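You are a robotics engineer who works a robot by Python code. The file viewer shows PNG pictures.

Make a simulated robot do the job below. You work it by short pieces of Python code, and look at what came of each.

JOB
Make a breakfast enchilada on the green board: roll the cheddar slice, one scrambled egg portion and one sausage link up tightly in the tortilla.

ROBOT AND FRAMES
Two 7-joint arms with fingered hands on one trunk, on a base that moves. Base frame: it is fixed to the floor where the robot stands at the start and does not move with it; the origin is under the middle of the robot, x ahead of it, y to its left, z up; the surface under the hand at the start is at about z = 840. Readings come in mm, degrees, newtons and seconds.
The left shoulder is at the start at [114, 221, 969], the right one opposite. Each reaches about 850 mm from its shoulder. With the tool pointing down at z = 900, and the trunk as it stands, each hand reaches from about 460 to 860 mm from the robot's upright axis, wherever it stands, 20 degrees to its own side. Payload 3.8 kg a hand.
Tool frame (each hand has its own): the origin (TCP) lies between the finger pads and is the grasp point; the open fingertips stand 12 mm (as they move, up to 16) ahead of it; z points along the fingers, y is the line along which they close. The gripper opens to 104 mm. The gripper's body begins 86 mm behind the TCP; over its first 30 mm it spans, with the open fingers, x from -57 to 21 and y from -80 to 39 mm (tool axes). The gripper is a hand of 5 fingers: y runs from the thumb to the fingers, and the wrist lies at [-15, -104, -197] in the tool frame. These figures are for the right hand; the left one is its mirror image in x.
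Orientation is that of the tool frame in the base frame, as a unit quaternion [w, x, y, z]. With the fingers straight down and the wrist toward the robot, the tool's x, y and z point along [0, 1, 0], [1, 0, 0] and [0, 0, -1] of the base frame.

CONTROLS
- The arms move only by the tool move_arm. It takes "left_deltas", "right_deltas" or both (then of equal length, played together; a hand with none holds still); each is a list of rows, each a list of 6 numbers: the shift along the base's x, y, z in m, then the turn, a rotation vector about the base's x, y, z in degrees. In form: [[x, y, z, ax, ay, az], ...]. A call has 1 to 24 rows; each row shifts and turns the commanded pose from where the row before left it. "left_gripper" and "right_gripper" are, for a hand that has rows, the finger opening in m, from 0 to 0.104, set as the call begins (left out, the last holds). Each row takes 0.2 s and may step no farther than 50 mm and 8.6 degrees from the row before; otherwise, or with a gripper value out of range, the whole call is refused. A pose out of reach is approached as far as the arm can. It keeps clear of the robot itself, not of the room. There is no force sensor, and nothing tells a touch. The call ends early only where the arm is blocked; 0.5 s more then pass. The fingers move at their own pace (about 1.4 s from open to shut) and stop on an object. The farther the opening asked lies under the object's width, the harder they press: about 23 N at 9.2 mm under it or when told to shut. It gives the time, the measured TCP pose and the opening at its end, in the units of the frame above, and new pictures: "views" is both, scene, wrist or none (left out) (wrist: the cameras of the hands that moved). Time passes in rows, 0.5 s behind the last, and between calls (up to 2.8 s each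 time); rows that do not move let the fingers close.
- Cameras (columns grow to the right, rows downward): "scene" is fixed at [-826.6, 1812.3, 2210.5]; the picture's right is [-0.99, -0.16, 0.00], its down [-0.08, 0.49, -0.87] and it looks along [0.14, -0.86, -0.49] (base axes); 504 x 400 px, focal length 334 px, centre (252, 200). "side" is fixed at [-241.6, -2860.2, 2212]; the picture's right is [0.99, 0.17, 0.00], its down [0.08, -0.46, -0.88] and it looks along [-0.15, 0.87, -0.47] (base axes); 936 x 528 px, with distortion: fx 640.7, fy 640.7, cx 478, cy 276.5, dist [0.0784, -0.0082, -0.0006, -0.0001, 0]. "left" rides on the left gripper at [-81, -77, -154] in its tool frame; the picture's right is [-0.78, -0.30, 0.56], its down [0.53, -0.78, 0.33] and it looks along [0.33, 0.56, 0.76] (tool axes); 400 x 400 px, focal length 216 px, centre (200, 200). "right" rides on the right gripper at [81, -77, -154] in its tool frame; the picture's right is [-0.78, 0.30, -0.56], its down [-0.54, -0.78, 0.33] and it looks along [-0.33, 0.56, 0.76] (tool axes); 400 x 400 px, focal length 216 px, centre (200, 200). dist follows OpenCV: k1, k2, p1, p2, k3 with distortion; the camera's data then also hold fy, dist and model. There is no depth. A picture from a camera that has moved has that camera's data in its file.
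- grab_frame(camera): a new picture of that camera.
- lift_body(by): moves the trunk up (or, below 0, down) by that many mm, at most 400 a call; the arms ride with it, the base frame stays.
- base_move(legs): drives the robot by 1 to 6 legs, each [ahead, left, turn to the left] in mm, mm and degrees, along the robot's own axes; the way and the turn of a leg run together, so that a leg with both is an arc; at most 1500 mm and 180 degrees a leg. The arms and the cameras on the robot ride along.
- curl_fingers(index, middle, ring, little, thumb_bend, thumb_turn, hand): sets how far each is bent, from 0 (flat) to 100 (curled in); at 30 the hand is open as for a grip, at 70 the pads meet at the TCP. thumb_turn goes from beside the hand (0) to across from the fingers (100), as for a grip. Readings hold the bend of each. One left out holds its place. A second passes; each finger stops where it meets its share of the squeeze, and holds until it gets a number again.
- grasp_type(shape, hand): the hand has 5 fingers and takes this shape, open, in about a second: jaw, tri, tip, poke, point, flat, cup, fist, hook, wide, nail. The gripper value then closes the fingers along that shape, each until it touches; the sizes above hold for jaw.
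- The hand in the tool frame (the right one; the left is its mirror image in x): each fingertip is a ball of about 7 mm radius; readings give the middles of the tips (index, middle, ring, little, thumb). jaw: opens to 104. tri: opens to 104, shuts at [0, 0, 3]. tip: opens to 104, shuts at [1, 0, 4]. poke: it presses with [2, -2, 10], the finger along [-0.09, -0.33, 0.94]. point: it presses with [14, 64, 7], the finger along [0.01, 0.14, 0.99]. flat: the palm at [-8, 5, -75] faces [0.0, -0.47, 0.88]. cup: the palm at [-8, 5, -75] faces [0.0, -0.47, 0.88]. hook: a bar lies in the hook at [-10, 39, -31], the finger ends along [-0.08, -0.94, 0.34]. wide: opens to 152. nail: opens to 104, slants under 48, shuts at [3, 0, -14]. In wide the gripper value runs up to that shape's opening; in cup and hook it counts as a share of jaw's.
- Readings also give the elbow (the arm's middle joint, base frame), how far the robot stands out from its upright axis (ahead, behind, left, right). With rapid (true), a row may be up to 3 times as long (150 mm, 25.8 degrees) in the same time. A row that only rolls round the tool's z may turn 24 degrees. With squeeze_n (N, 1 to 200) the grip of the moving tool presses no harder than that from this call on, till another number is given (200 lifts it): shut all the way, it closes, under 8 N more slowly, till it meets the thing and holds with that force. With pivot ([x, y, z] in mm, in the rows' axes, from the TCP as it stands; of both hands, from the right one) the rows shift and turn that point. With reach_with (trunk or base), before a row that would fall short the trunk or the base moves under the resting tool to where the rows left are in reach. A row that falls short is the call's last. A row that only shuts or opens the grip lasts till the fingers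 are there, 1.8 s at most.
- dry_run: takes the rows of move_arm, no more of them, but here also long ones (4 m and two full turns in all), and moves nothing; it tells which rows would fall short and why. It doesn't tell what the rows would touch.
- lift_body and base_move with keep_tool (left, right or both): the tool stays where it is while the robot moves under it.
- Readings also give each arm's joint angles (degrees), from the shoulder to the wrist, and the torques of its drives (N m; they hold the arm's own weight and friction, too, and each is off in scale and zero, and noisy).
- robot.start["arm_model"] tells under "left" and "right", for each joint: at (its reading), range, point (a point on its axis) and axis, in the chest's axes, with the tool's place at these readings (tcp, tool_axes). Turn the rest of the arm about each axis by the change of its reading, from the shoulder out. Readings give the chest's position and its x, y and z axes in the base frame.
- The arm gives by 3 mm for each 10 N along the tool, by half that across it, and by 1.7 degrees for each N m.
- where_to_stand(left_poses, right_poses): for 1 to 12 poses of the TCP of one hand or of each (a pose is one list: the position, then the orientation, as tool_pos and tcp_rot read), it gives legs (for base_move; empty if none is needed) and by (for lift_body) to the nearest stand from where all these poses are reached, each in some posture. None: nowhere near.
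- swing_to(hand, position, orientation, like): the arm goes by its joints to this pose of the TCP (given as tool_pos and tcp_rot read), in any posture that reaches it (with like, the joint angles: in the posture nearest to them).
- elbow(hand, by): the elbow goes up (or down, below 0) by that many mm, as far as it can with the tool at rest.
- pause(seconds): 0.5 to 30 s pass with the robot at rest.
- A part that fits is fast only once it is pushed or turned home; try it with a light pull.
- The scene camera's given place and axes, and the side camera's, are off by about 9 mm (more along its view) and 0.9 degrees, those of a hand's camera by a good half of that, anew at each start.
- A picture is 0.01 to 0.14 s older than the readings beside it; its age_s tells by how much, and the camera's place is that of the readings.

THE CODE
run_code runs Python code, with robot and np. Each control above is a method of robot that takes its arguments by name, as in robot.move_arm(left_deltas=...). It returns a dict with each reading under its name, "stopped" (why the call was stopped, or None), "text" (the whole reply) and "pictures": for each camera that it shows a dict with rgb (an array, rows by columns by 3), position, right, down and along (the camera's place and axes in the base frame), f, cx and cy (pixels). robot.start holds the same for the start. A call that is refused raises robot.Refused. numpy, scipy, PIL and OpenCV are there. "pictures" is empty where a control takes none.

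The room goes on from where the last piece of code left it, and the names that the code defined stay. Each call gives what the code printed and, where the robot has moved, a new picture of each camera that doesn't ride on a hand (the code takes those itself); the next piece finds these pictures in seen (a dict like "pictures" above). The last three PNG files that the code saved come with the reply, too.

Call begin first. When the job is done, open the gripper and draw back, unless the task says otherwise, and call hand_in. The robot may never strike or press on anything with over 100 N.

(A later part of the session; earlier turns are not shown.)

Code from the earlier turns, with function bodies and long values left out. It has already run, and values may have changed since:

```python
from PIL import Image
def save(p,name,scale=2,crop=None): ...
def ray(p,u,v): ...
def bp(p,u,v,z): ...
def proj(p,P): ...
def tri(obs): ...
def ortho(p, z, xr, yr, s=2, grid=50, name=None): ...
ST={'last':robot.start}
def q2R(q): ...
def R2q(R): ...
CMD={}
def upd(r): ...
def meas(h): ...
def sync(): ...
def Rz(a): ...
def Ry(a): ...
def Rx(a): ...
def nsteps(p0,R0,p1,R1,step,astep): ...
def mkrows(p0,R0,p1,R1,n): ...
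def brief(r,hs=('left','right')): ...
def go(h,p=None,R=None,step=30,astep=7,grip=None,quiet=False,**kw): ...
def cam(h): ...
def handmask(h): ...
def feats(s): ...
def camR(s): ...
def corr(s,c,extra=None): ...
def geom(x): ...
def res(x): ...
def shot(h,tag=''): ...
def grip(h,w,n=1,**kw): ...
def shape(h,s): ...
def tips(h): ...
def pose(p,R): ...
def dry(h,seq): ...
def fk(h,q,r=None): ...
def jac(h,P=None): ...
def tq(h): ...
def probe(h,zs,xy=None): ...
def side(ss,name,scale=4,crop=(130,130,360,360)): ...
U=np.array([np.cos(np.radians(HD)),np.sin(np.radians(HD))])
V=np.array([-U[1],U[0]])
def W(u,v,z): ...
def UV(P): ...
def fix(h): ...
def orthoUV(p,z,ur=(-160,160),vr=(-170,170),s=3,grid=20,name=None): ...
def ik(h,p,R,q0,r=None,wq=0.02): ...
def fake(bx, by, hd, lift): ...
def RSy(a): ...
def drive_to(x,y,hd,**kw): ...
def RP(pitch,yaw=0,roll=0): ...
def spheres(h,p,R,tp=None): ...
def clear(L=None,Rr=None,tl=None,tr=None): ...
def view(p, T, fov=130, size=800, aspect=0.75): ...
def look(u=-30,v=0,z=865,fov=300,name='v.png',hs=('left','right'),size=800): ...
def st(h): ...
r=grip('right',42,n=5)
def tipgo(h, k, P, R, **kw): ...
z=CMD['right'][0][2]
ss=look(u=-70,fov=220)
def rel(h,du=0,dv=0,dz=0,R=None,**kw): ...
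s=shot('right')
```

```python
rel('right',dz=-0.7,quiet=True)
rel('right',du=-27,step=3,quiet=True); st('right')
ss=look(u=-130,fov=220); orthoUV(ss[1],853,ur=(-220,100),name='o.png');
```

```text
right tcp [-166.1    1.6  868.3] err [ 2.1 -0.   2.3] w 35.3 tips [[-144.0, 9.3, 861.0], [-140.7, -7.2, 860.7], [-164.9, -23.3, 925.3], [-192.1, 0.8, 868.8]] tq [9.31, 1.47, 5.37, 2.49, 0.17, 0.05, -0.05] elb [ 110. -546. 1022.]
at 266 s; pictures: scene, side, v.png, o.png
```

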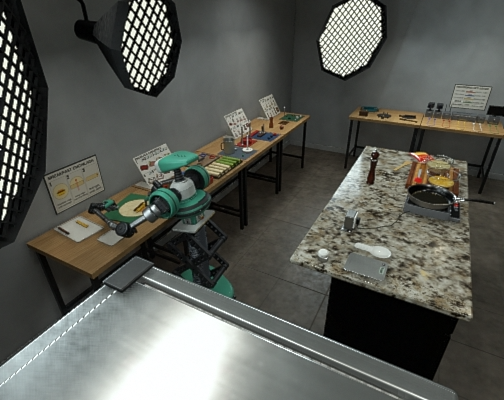

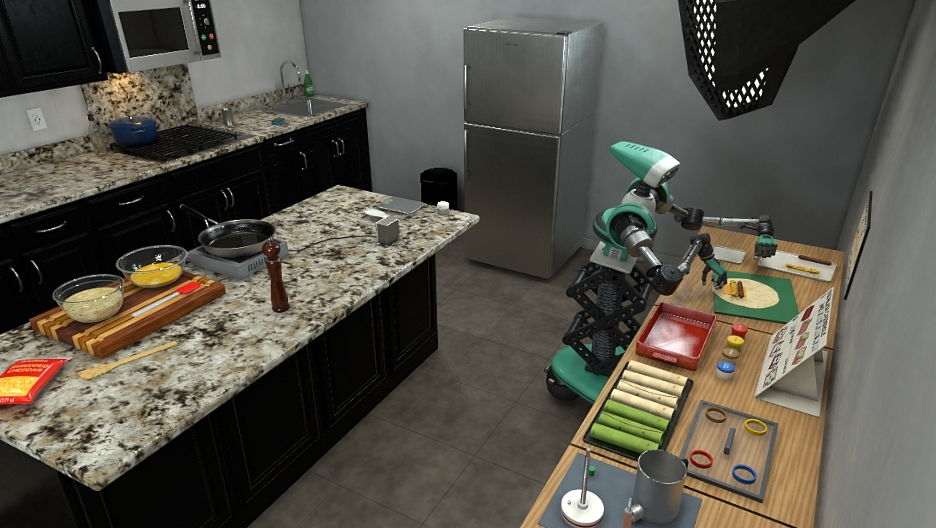

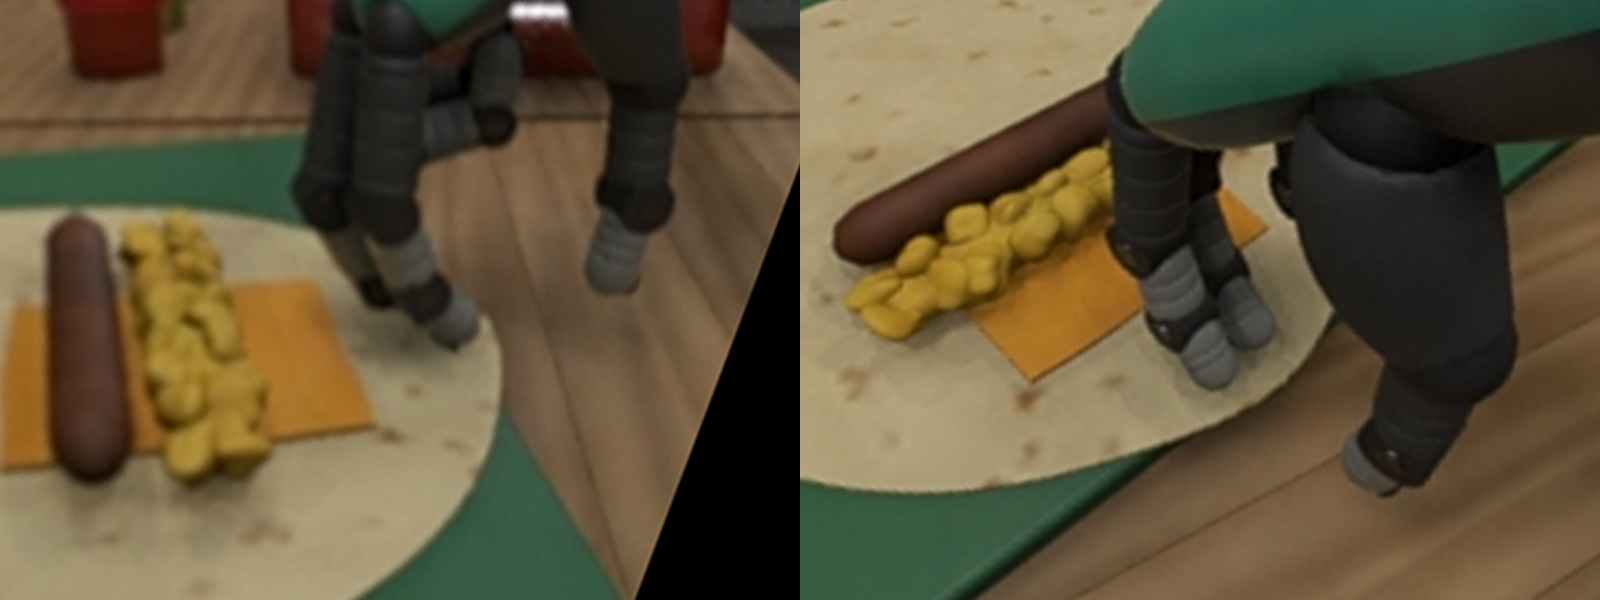

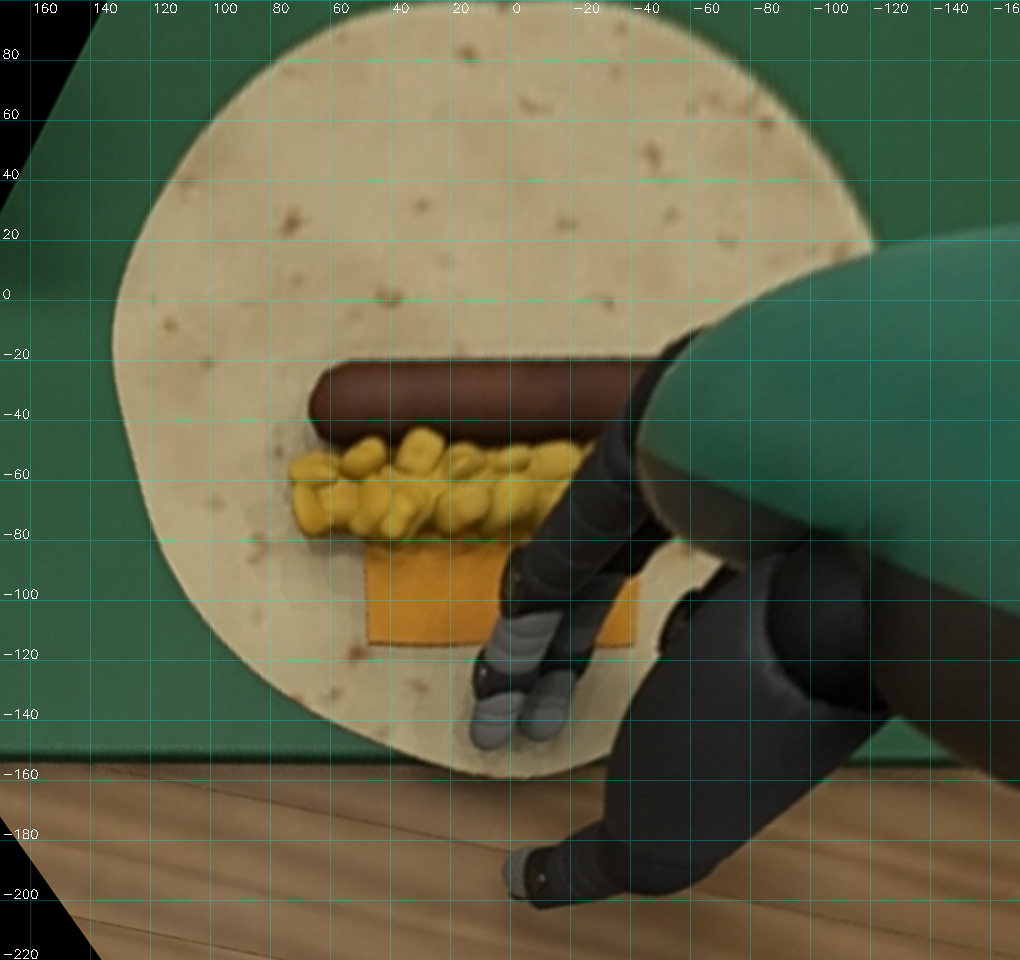

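```python
rel('right',dz=8,step=4,quiet=True)
rel('right',du=16,step=8,quiet=True)
rel('right',dz=-7.5,step=3,quiet=True); st('right')
rel('right',du=-17,step=3,quiet=True); st('right')
rel('right',dz=8,step=4,quiet=True); st('right')
ss=look(u=-150,fov=160); orthoUV(ss[1],852,ur=(-220,100),name='o.png');
```

```text
right tcp [-150.5    1.3  867.2] err [ 1.8 -0.3  0.7] w 35.2 tips [[-127.4, 10.8, 860.8], [-126.6, -7.4, 859.5], [-149.1, -23.7, 924.1], [-176.5, 0.5, 867.8]] tq [10.53, 1.45, 6.31, 2.39, -0.46, -0.07, -0.03] elb [ 117. -545. 1029.]
right tcp [-166.5    1.9  868.2] err [2.8 0.3 1.7] w 35.7 tips [[-141.4, 9.5, 860.8], [-142.6, -6.8, 860.6], [-165.3, -22.9, 925.2], [-192.5, 1.1, 868.7]] tq [9.15, 1.06, 4.92, 2.53, 0.22, -0.16, -0.05] elb [ 112. -549. 1026.]
right tcp [-167.8    1.6  874.3] err [ 1.4 -0.  -0.2] w 34.6 tips [[-143.9, 10.7, 867.3], [-144.0, -7.1, 866.6], [-166.4, -23.1, 931.3], [-193.8, 0.8, 874.9]] tq [11.13, 0.66, 6.96, 2.17, -0.49, 0.06, -0.05] elb [ 114. -548. 1028.]
at 271 s; pictures: scene, side, v.png, o.png
```

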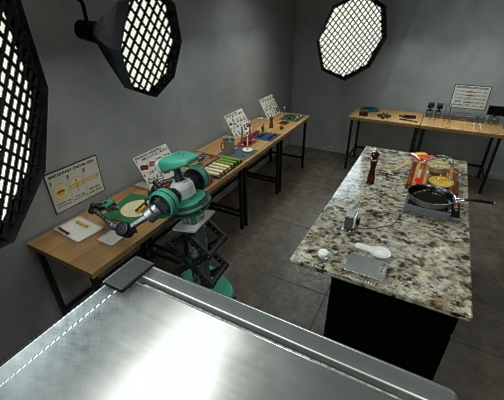

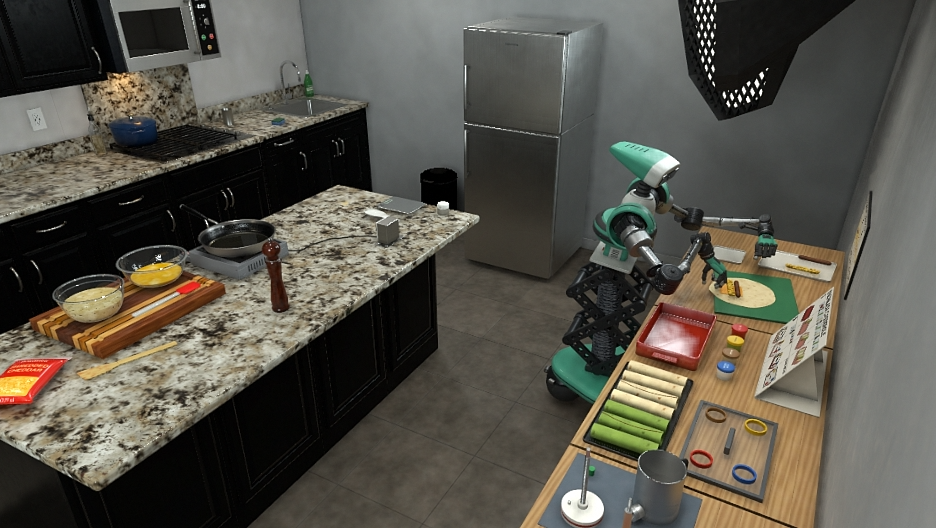

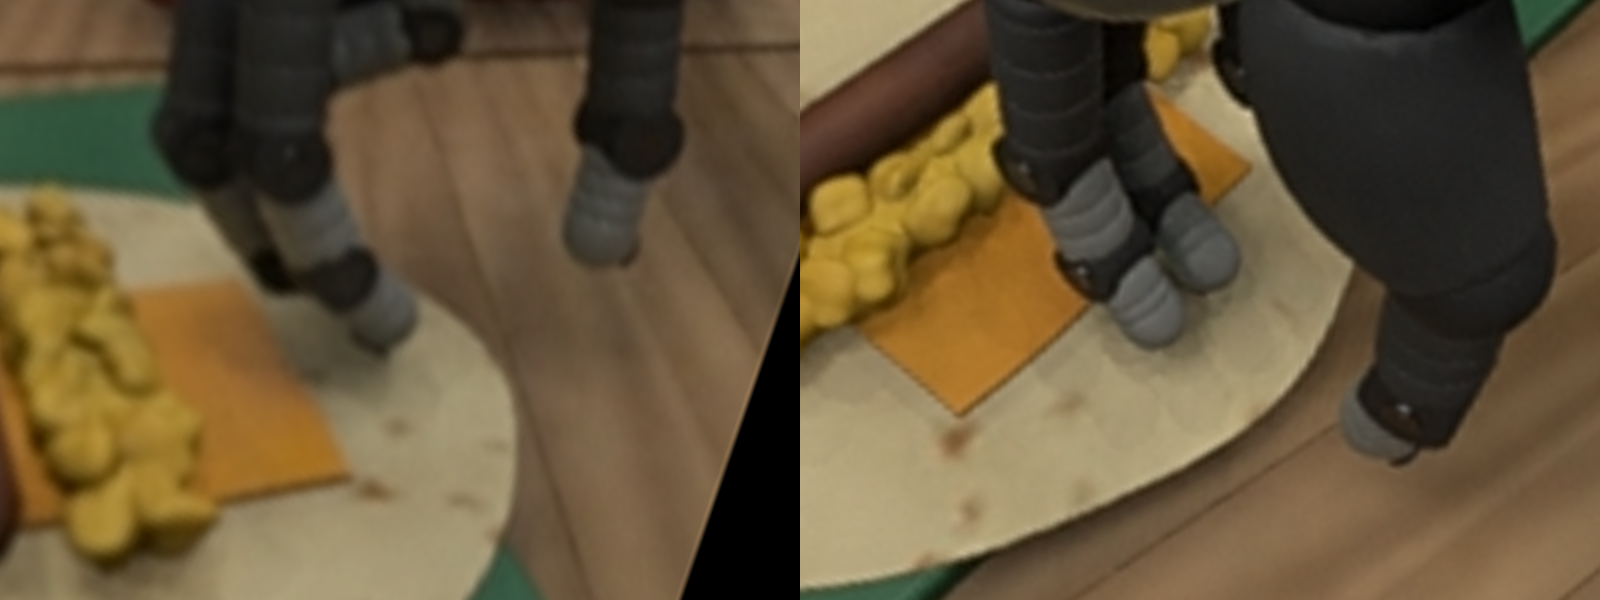

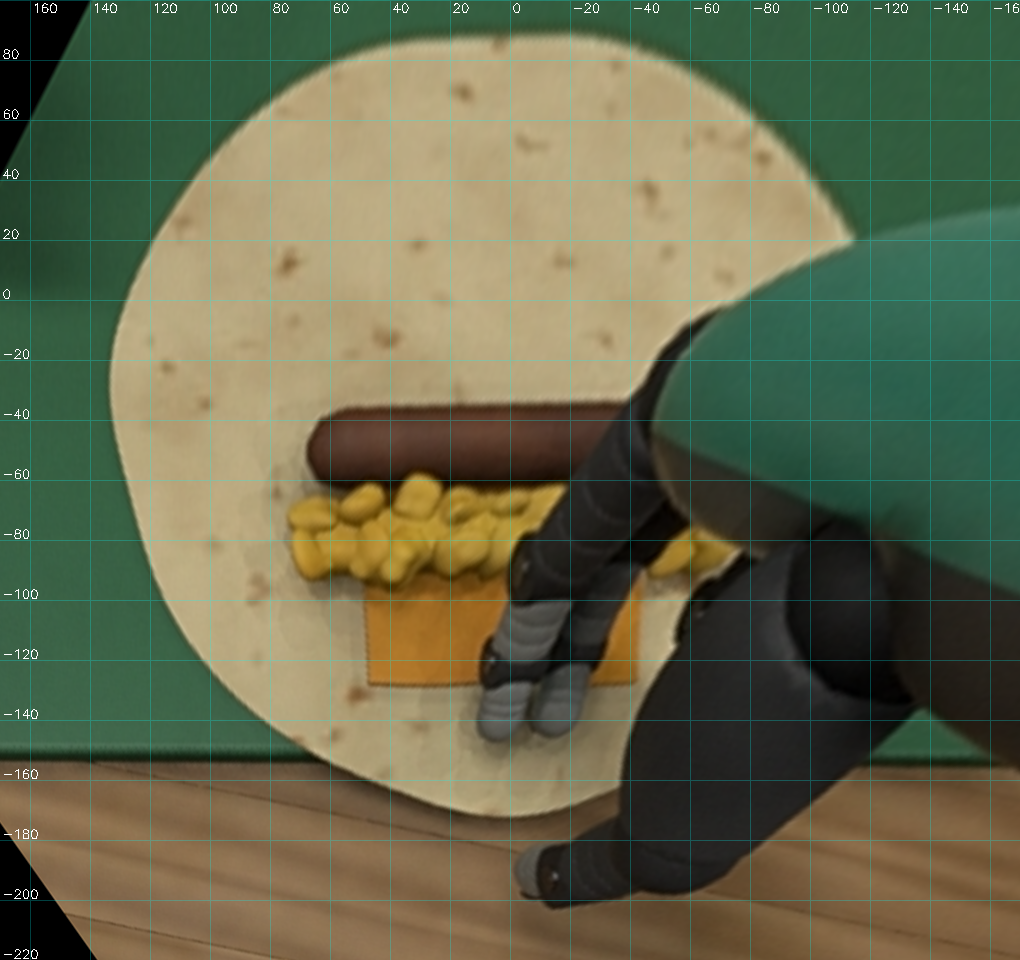

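```python
LOBS=(W(-25,165,915),RP(-35,-90)); print(clear(LOBS,(W(-165,0,860),RP(-20))))
go('left',*LOBS)
grip('right',28)
tipgo('right',[0,1],W(-149,1,872),RP(-19),astep=5,step=5); fix('right'); st('right')
tipgo('right',4,W(-188,1,853),RP(-19),step=3); st('right')
z=CMD['right'][0][2]; probe('right',[z-2,z-3,z-4]); st('right')
ss=look(u=-160,z=858,fov=130)
```

```text
(158, 32, 4, 915, 837)
left pos [ 498.  -109.6  914.9] err [ 0.7 -0.4 -0.1] aerr [-0.1 -0.1 -0.3] w 0.0 t 271.5 stop None
right pos [ 335.6 -252.7  868.6] err [ 2.8  0.7 -0.6] aerr [0.1 0.1 0.1] w 29.3 t 274.6 stop None
right tcp [-168.     2.8  868.6] err [0. 0. 0.] w 29.3 tips [[-146.5, 11.5, 871.6], [-146.6, -6.4, 871.6], [-191.8, -22.6, 918.7], [-187.9, 2.8, 858.8]] tq [8.66, 1.0, 5.9, 3.62, -0.92, 0.06, -0.04] elb [  74. -563. 1010.]
right pos [ 332.6 -254.6  864.4] err [-2.6 -0.1  1.5] aerr [0.2 0.2 0.1] w 29.3 t 275.5 stop None
right tcp [-1.707e+02  6.000e-01  8.644e+02] err [-2.6 -0.4  1.5] w 29.3 tips [[-149.3, 9.2, 867.4], [-149.4, -8.7, 867.4], [-194.5, -24.9, 914.5], [-190.6, 0.6, 854.6]] tq [8.8, 1.55, 5.73, 3.98, -0.97, 0.07, -0.05] elb [  71. -564. 1012.]
860.9045032672955 [-1.2 -0.7  1.8] [ 8.16  1.39  5.49  3.98 -1.07  0.15  0.03] [865.7 865.7 852.9] 29.3
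859.9045032672955 [-1.3 -2.   1.9] [ 8.33  1.15  5.53  3.76 -1.04  0.13  0.03] [864.8 864.8 852. ] 29.3
858.9045032672955 [-1.1 -0.3  0.8] [ 8.45  0.94  5.51  3.94 -1.01  0.14  0.03] [862.7 862.7 849.9] 29.3
right tcp [-1.692e+02  6.000e-01  8.597e+02] err [-1.1 -0.4  0.8] w 29.3 tips [[-147.8, 9.2, 862.7], [-147.9, -8.7, 862.7], [-193.0, -24.9, 909.8], [-189.1, 0.6, 849.9]] tq [8.45, 0.94, 5.51, 3.94, -1.01, 0.14, 0.03] elb [  69. -564. 1008.]
at 277 s; pictures: scene, side, v.png
```

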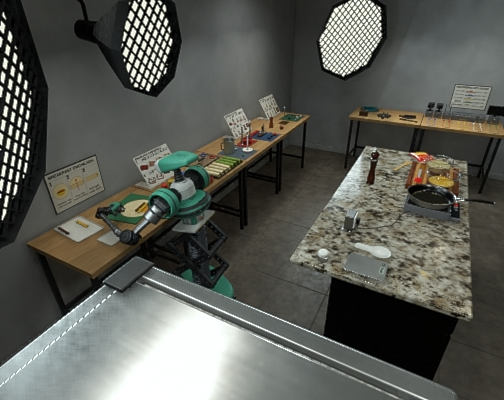

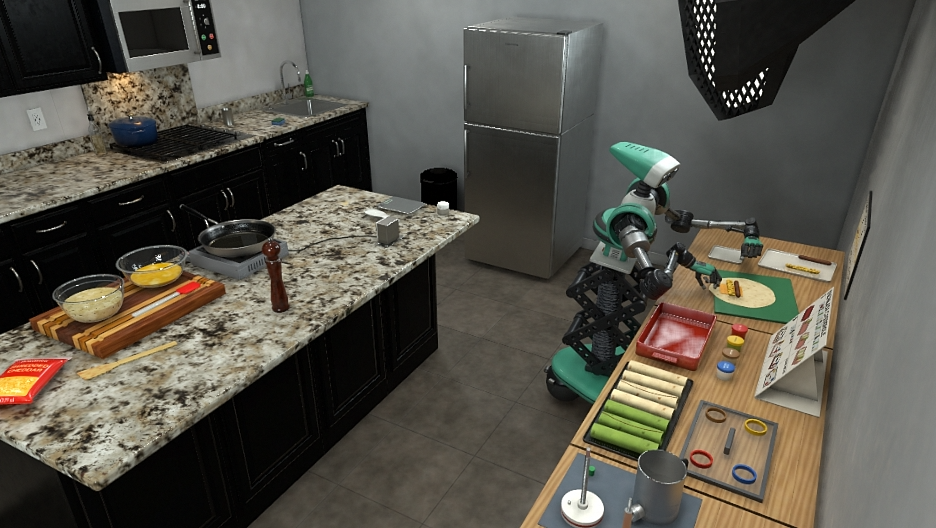

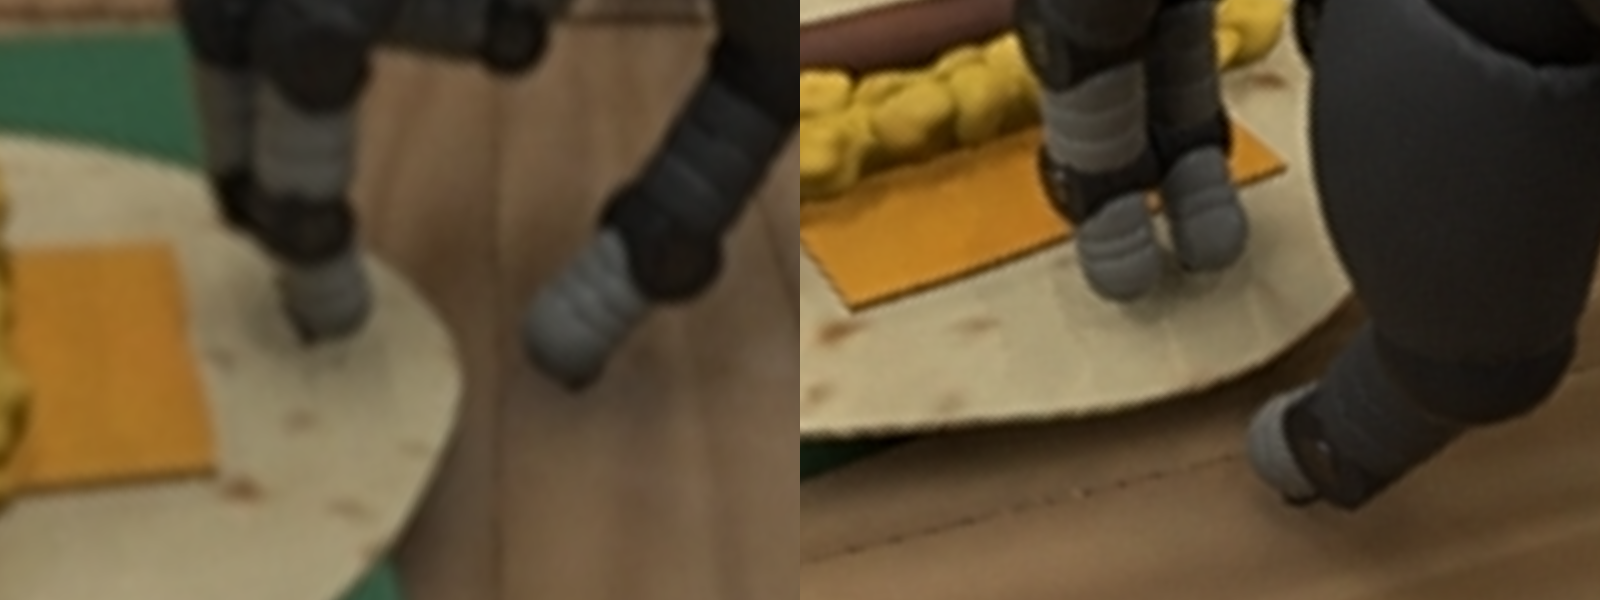

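```python
rel('right',dz=2,quiet=True)
grip('right',19,squeeze_n=5)
tipgo('right',4,W(-183,1,850),RP(-24),step=3,astep=3); st('right')
tipgo('right',4,W(-177,1,848.3),RP(-24),step=2); st('right')
a=[shot('left'),shot('right')]
rel('right',du=4,dz=4,step=1.5,quiet=True); st('right')
b=[shot('left'),shot('right')]
def grid(rows,u,v=0,z=860,fov=130,size=700,name='v.png'):
    Image.fromarray(np.vstack([np.hstack([view(s,W(u,v,z),fov,size) for s in rw]) for rw in rows])).save(name)
grid([a,b],-160)
```

```text
right pos [ 331.3 -255.5  858.1] err [-1.1 -0.9  1.1] aerr [0.3 0.4 0.3] w 17.8 t 279.5 stop None
right tcp [-1.719e+02 -5.000e-01  8.581e+02] err [-1.  -1.1  1.1] w 17.8 tips [[-154.8, 8.5, 861.7], [-155.2, -9.0, 861.4], [-200.2, -25.4, 905.9], [-185.2, 0.2, 848.8]] tq [7.22, 2.27, 4.63, 3.9, -0.54, -0.01, 0.01] elb [  59. -563. 1004.]
right pos [ 337.5 -257.1  859.9] err [-2.  -1.4  2.2] aerr [0.3 0.5 0.1] w 19.1 t 280.7 stop None
right tcp [-165.6   -1.3  859.9] err [-1.8 -1.6  2.2] w 19.1 tips [[-148.4, 7.6, 863.5], [-148.9, -9.9, 863.2], [-193.9, -26.1, 907.8], [-181.2, -1.0, 850.0]] tq [7.78, 1.49, 5.05, 3.09, -0.75, -0.06, -0.03] elb [  60. -565. 1007.]
right tcp [-161.7    0.9  863.8] err [-1.9  0.6  2.1] w 18.2 tips [[-144.6, 9.8, 867.5], [-145.1, -7.7, 867.2], [-190.3, -24.0, 911.5], [-177.6, 0.7, 854.7]] tq [8.15, 1.08, 5.81, 4.14, -0.97, 0.0, -0.03] elb [  64. -563. 1010.]
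at 282 s; pictures: scene, side, v.png
```

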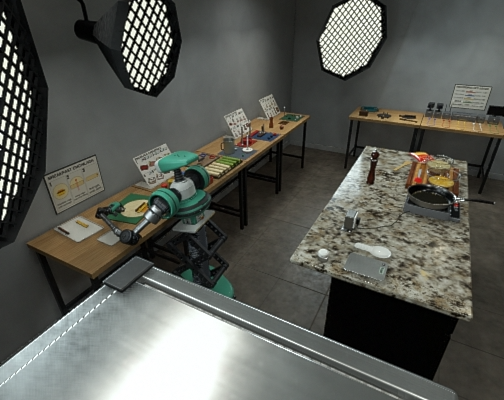

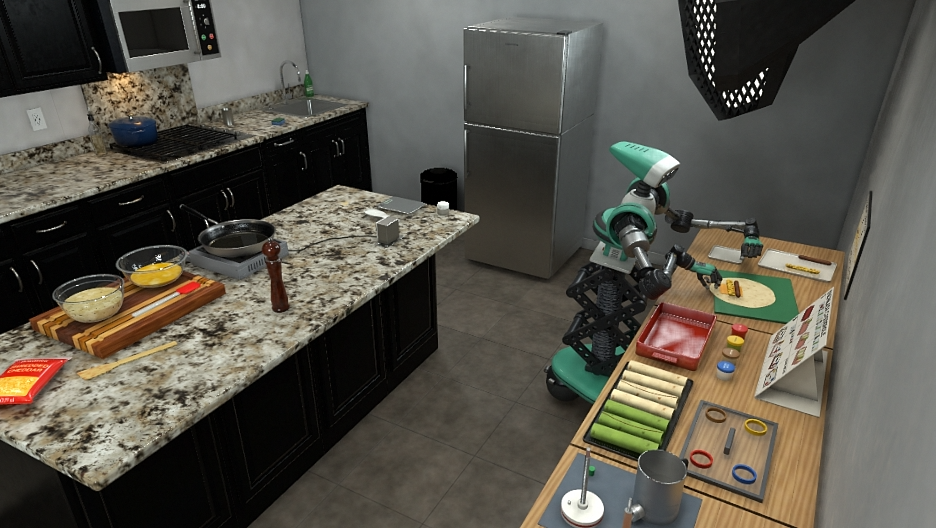

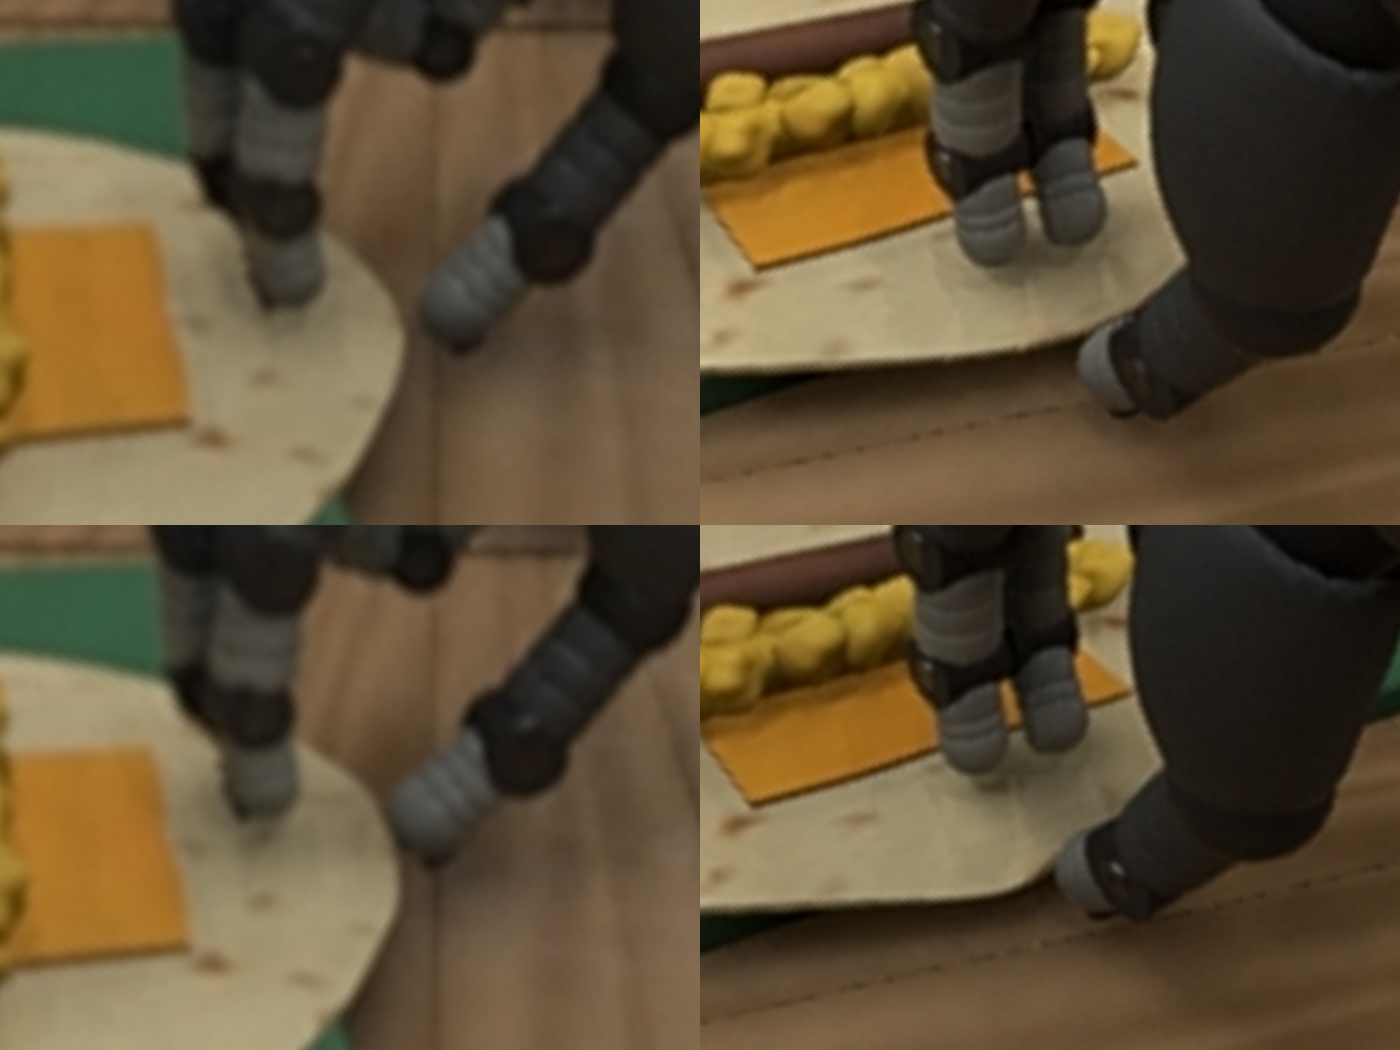

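```python
rel('right',du=3,dz=5,step=1.5,quiet=True); st('right')
a=[shot('left'),shot('right')]
rel('right',du=4,dz=5,step=1.5,quiet=True); st('right')
b=[shot('left'),shot('right')]
grid([a,b],-155)
```

```text
right tcp [-1.586e+02  7.000e-01  8.692e+02] err [-1.8  0.4  2.5] w 18.2 tips [[-141.4, 9.6, 872.9], [-141.9, -7.9, 872.6], [-187.2, -24.2, 916.9], [-174.4, 0.5, 860.1]] tq [9.03, 1.98, 6.04, 4.16, -0.95, 0.15, -0.03] elb [  66. -567. 1012.]
right tcp [-1.546e+02 -6.000e-01  8.744e+02] err [-1.8 -0.9  2.7] w 18.2 tips [[-137.4, 8.3, 878.1], [-137.9, -9.2, 877.8], [-183.2, -25.6, 922.1], [-170.4, -0.8, 865.3]] tq [8.69, 1.1, 5.65, 3.56, -1.13, 0.14, 0.04] elb [  69. -564. 1013.]
at 284 s; pictures: scene, side, v.png
```

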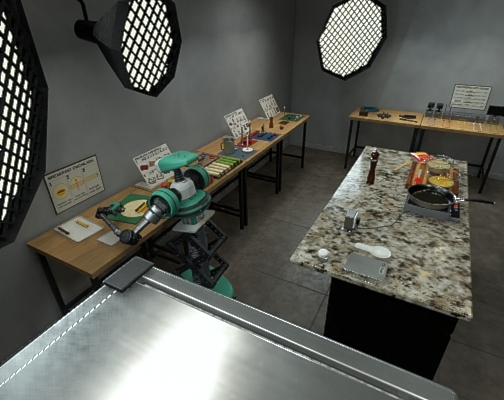

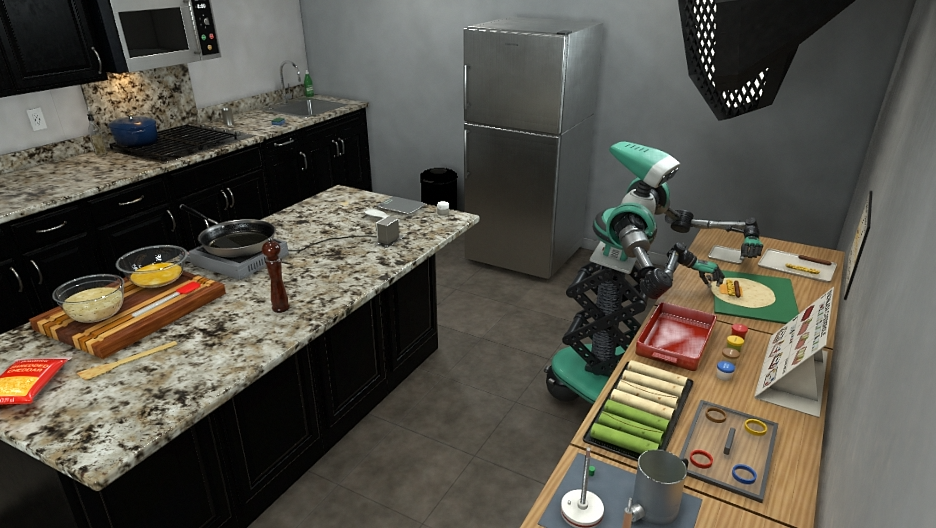

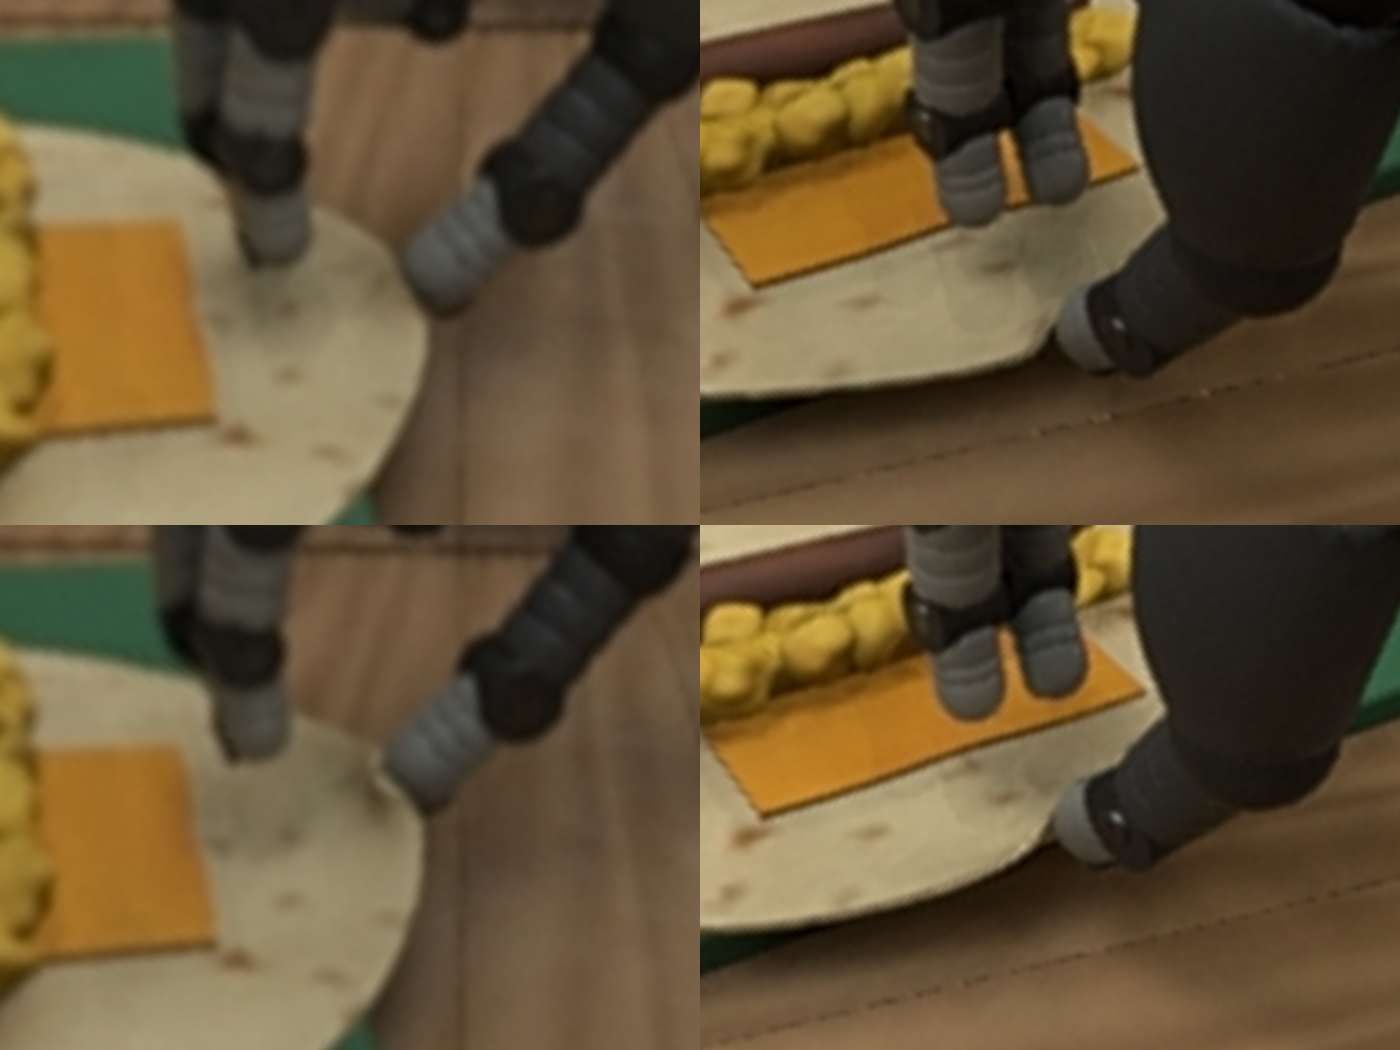

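```python
fix('right')
tipgo('right',4,W(-165,0,863),RP(-20),step=1.5,astep=1.5,quiet=True); st('right')
a=[shot('left'),shot('right')]
tipgo('right',4,W(-159,0,862),RP(-15),step=1.5,astep=1.5,quiet=True); st('right')
b=[shot('left'),shot('right')]
grid([a,b],-150)
```

```text
right tcp [-1.481e+02  6.000e-01  8.704e+02] err [ 0.5  0.4 -0.6] w 18.2 tips [[-130.6, 9.4, 872.9], [-131.3, -8.1, 872.7], [-173.6, -23.8, 920.1], [-164.5, 0.4, 862.4]] tq [9.04, 0.64, 5.85, 3.38, -1.05, 0.04, -0.03] elb [  79. -561. 1015.]
right tcp [-140.8    1.1  867.6] err [ 1.1  0.9 -0.9] w 18.2 tips [[-123.2, 9.9, 868.6], [-123.8, -7.6, 868.5], [-162.0, -23.4, 919.2], [-157.8, 0.9, 861.0]] tq [9.93, 0.81, 6.4, 3.1, -0.89, 0.04, -0.02] elb [  86. -560. 1016.]
at 287 s; pictures: scene, side, v.png
```

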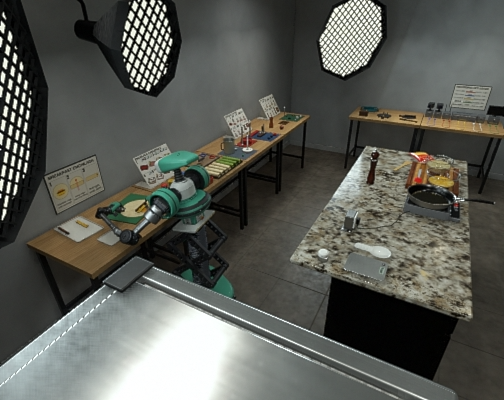

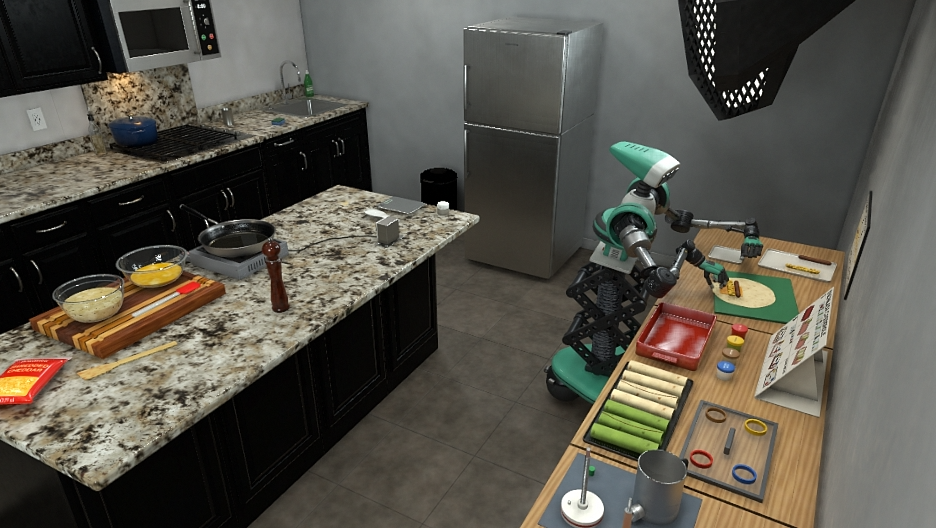

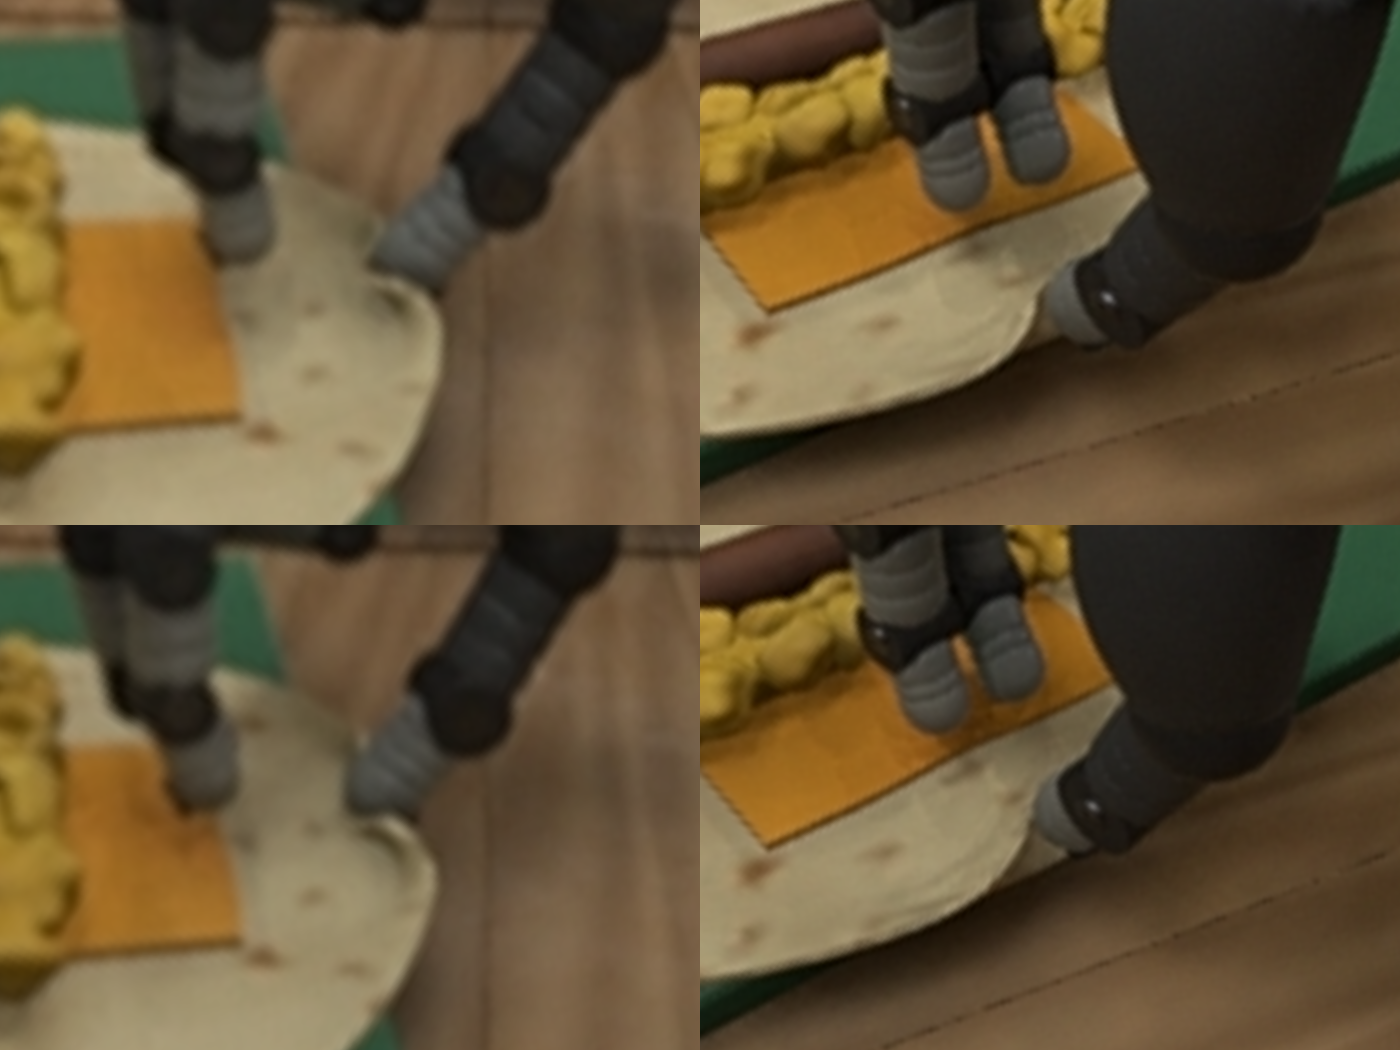

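```python
cand=(W(-70,75,905),RP(-40,-90))
print(clear(cand,CMD['right']))
dry('left',[cand])
go('left',*cand,step=20)
ss=look(u=-152,z=860,fov=90)
```

```text
(48, 32, 4, 899, 851)
every row is in reach
left fingertips at the last pose, as now bent (base frame): [[444.0, -153.0, 945.0], [459.0, -153.0, 945.0], [474.0, -150.0, 948.0], [487.0, -148.0, 950.0], [424.0, -193.0, 932.0]]
left pos [ 444.7 -195.2  904.9] err [ 3.  -2.2 -0.1] aerr [-0.1 -0.  -0.1] w 0.0 t 289.0 stop None
at 289 s; pictures: scene, side, v.png
```

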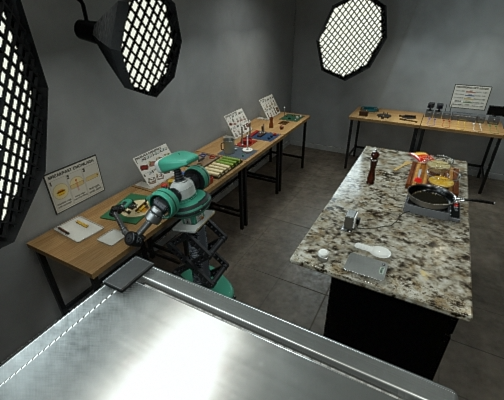

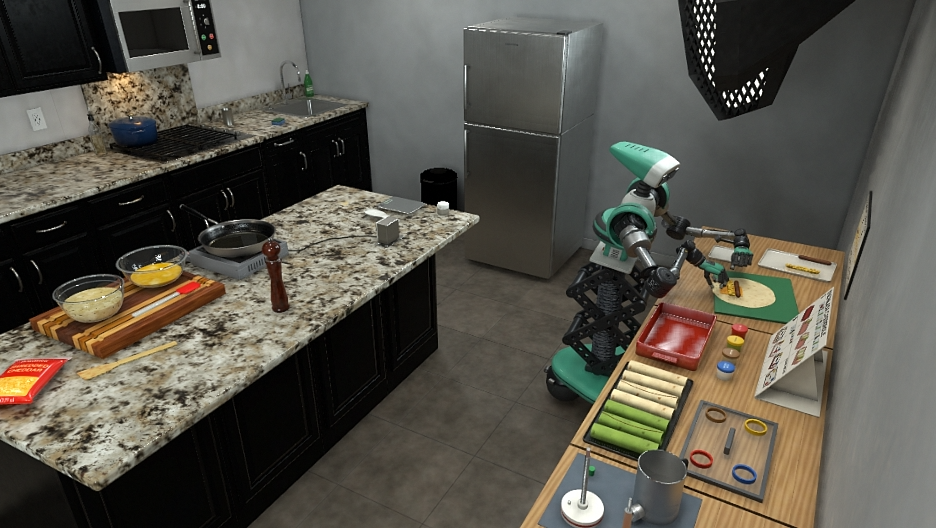

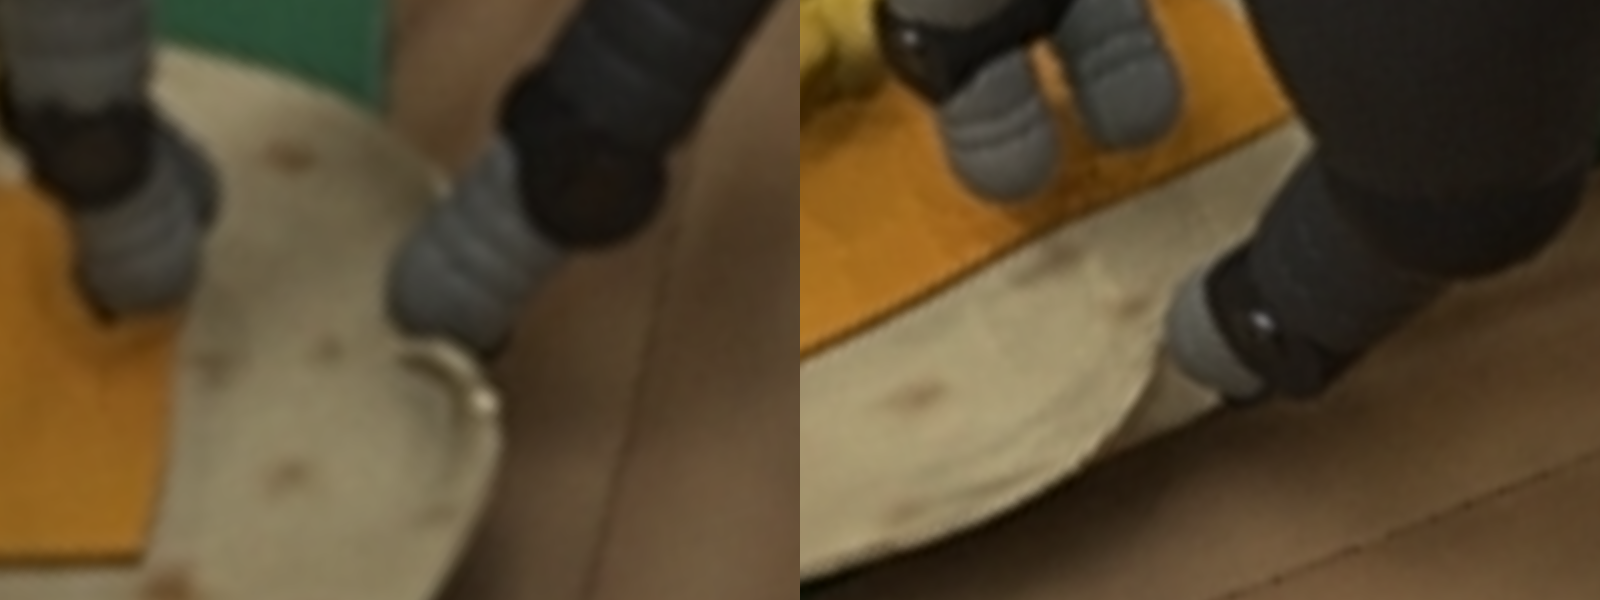

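```python
def path(h,poses,**kw):
    p0,R0=CMD[h]; rows=[]
    for p,R in poses:
        p=np.array(p,float); rows+=mkrows(p0,R0,p,R,1); p0,R0=p,R
    for i in range(0,len(rows),24):
        r=upd(robot.move_arm(**{h+'_deltas':rows[i:i+24]},**kw))
        if r['stopped']: print('STOPPED',r['stopped']); print(r['text']); fix(h); return r
    CMD[h]=(p0,R0); return r
def tp(h,k,P,R):
    t=np.array(ST['last'][h+'_fingertips'])[k]; t=t.mean(0) if t.ndim>1 else t
    return (np.asarray(P,float)-R.apply(t),R)
def wig(h,k,A,B,pa,pb,n,amp=4):
    ps=[]
    for i in range(1,n+1):
        t=i/n; P=np.array(A)*(1-t)+np.array(B)*t
        dv=0 if i==n else amp*(1 if (i//2)%2==0 else -1)
        ps.append(tp(h,k,W(P[0],P[1]+dv,P[2]),RP(pa*(1-t)+pb*t)))
    return path(h,ps)
tipgo('right',4,W(-168,0,863),RP(-24),step=2,astep=2,quiet=True); st('right')
a=[shot('left'),shot('right')]
wig('right',4,(-168,0,863),(-169,0,851.5),-24,-28,16); st('right')
b=[shot('left'),shot('right')]
grid([a,b],-155,fov=100)
```

```text
right tcp [-153.5   -1.8  871.2] err [-1.4 -2.  -0.9] w 18.2 tips [[-136.3, 7.0, 874.9], [-136.9, -10.5, 874.6], [-182.3, -26.3, 919.0], [-169.4, -2.0, 862.1]] tq [8.54, 1.63, 5.48, 3.94, -1.1, 0.08, 0.01] elb [  66. -565. 1007.]
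right tcp [-1.543e+02 -2.000e-01  8.608e+02] err [-0.5 -0.4 -0.9] w 18.3 tips [[-137.4, 8.6, 865.7], [-138.0, -8.9, 865.4], [-186.5, -24.6, 906.4], [-167.8, -0.1, 849.3]] tq [8.09, 1.16, 5.49, 4.01, -0.97, -0.1, -0.04] elb [  62. -562. 1002.]
at 294 s; pictures: scene, side, v.png
```

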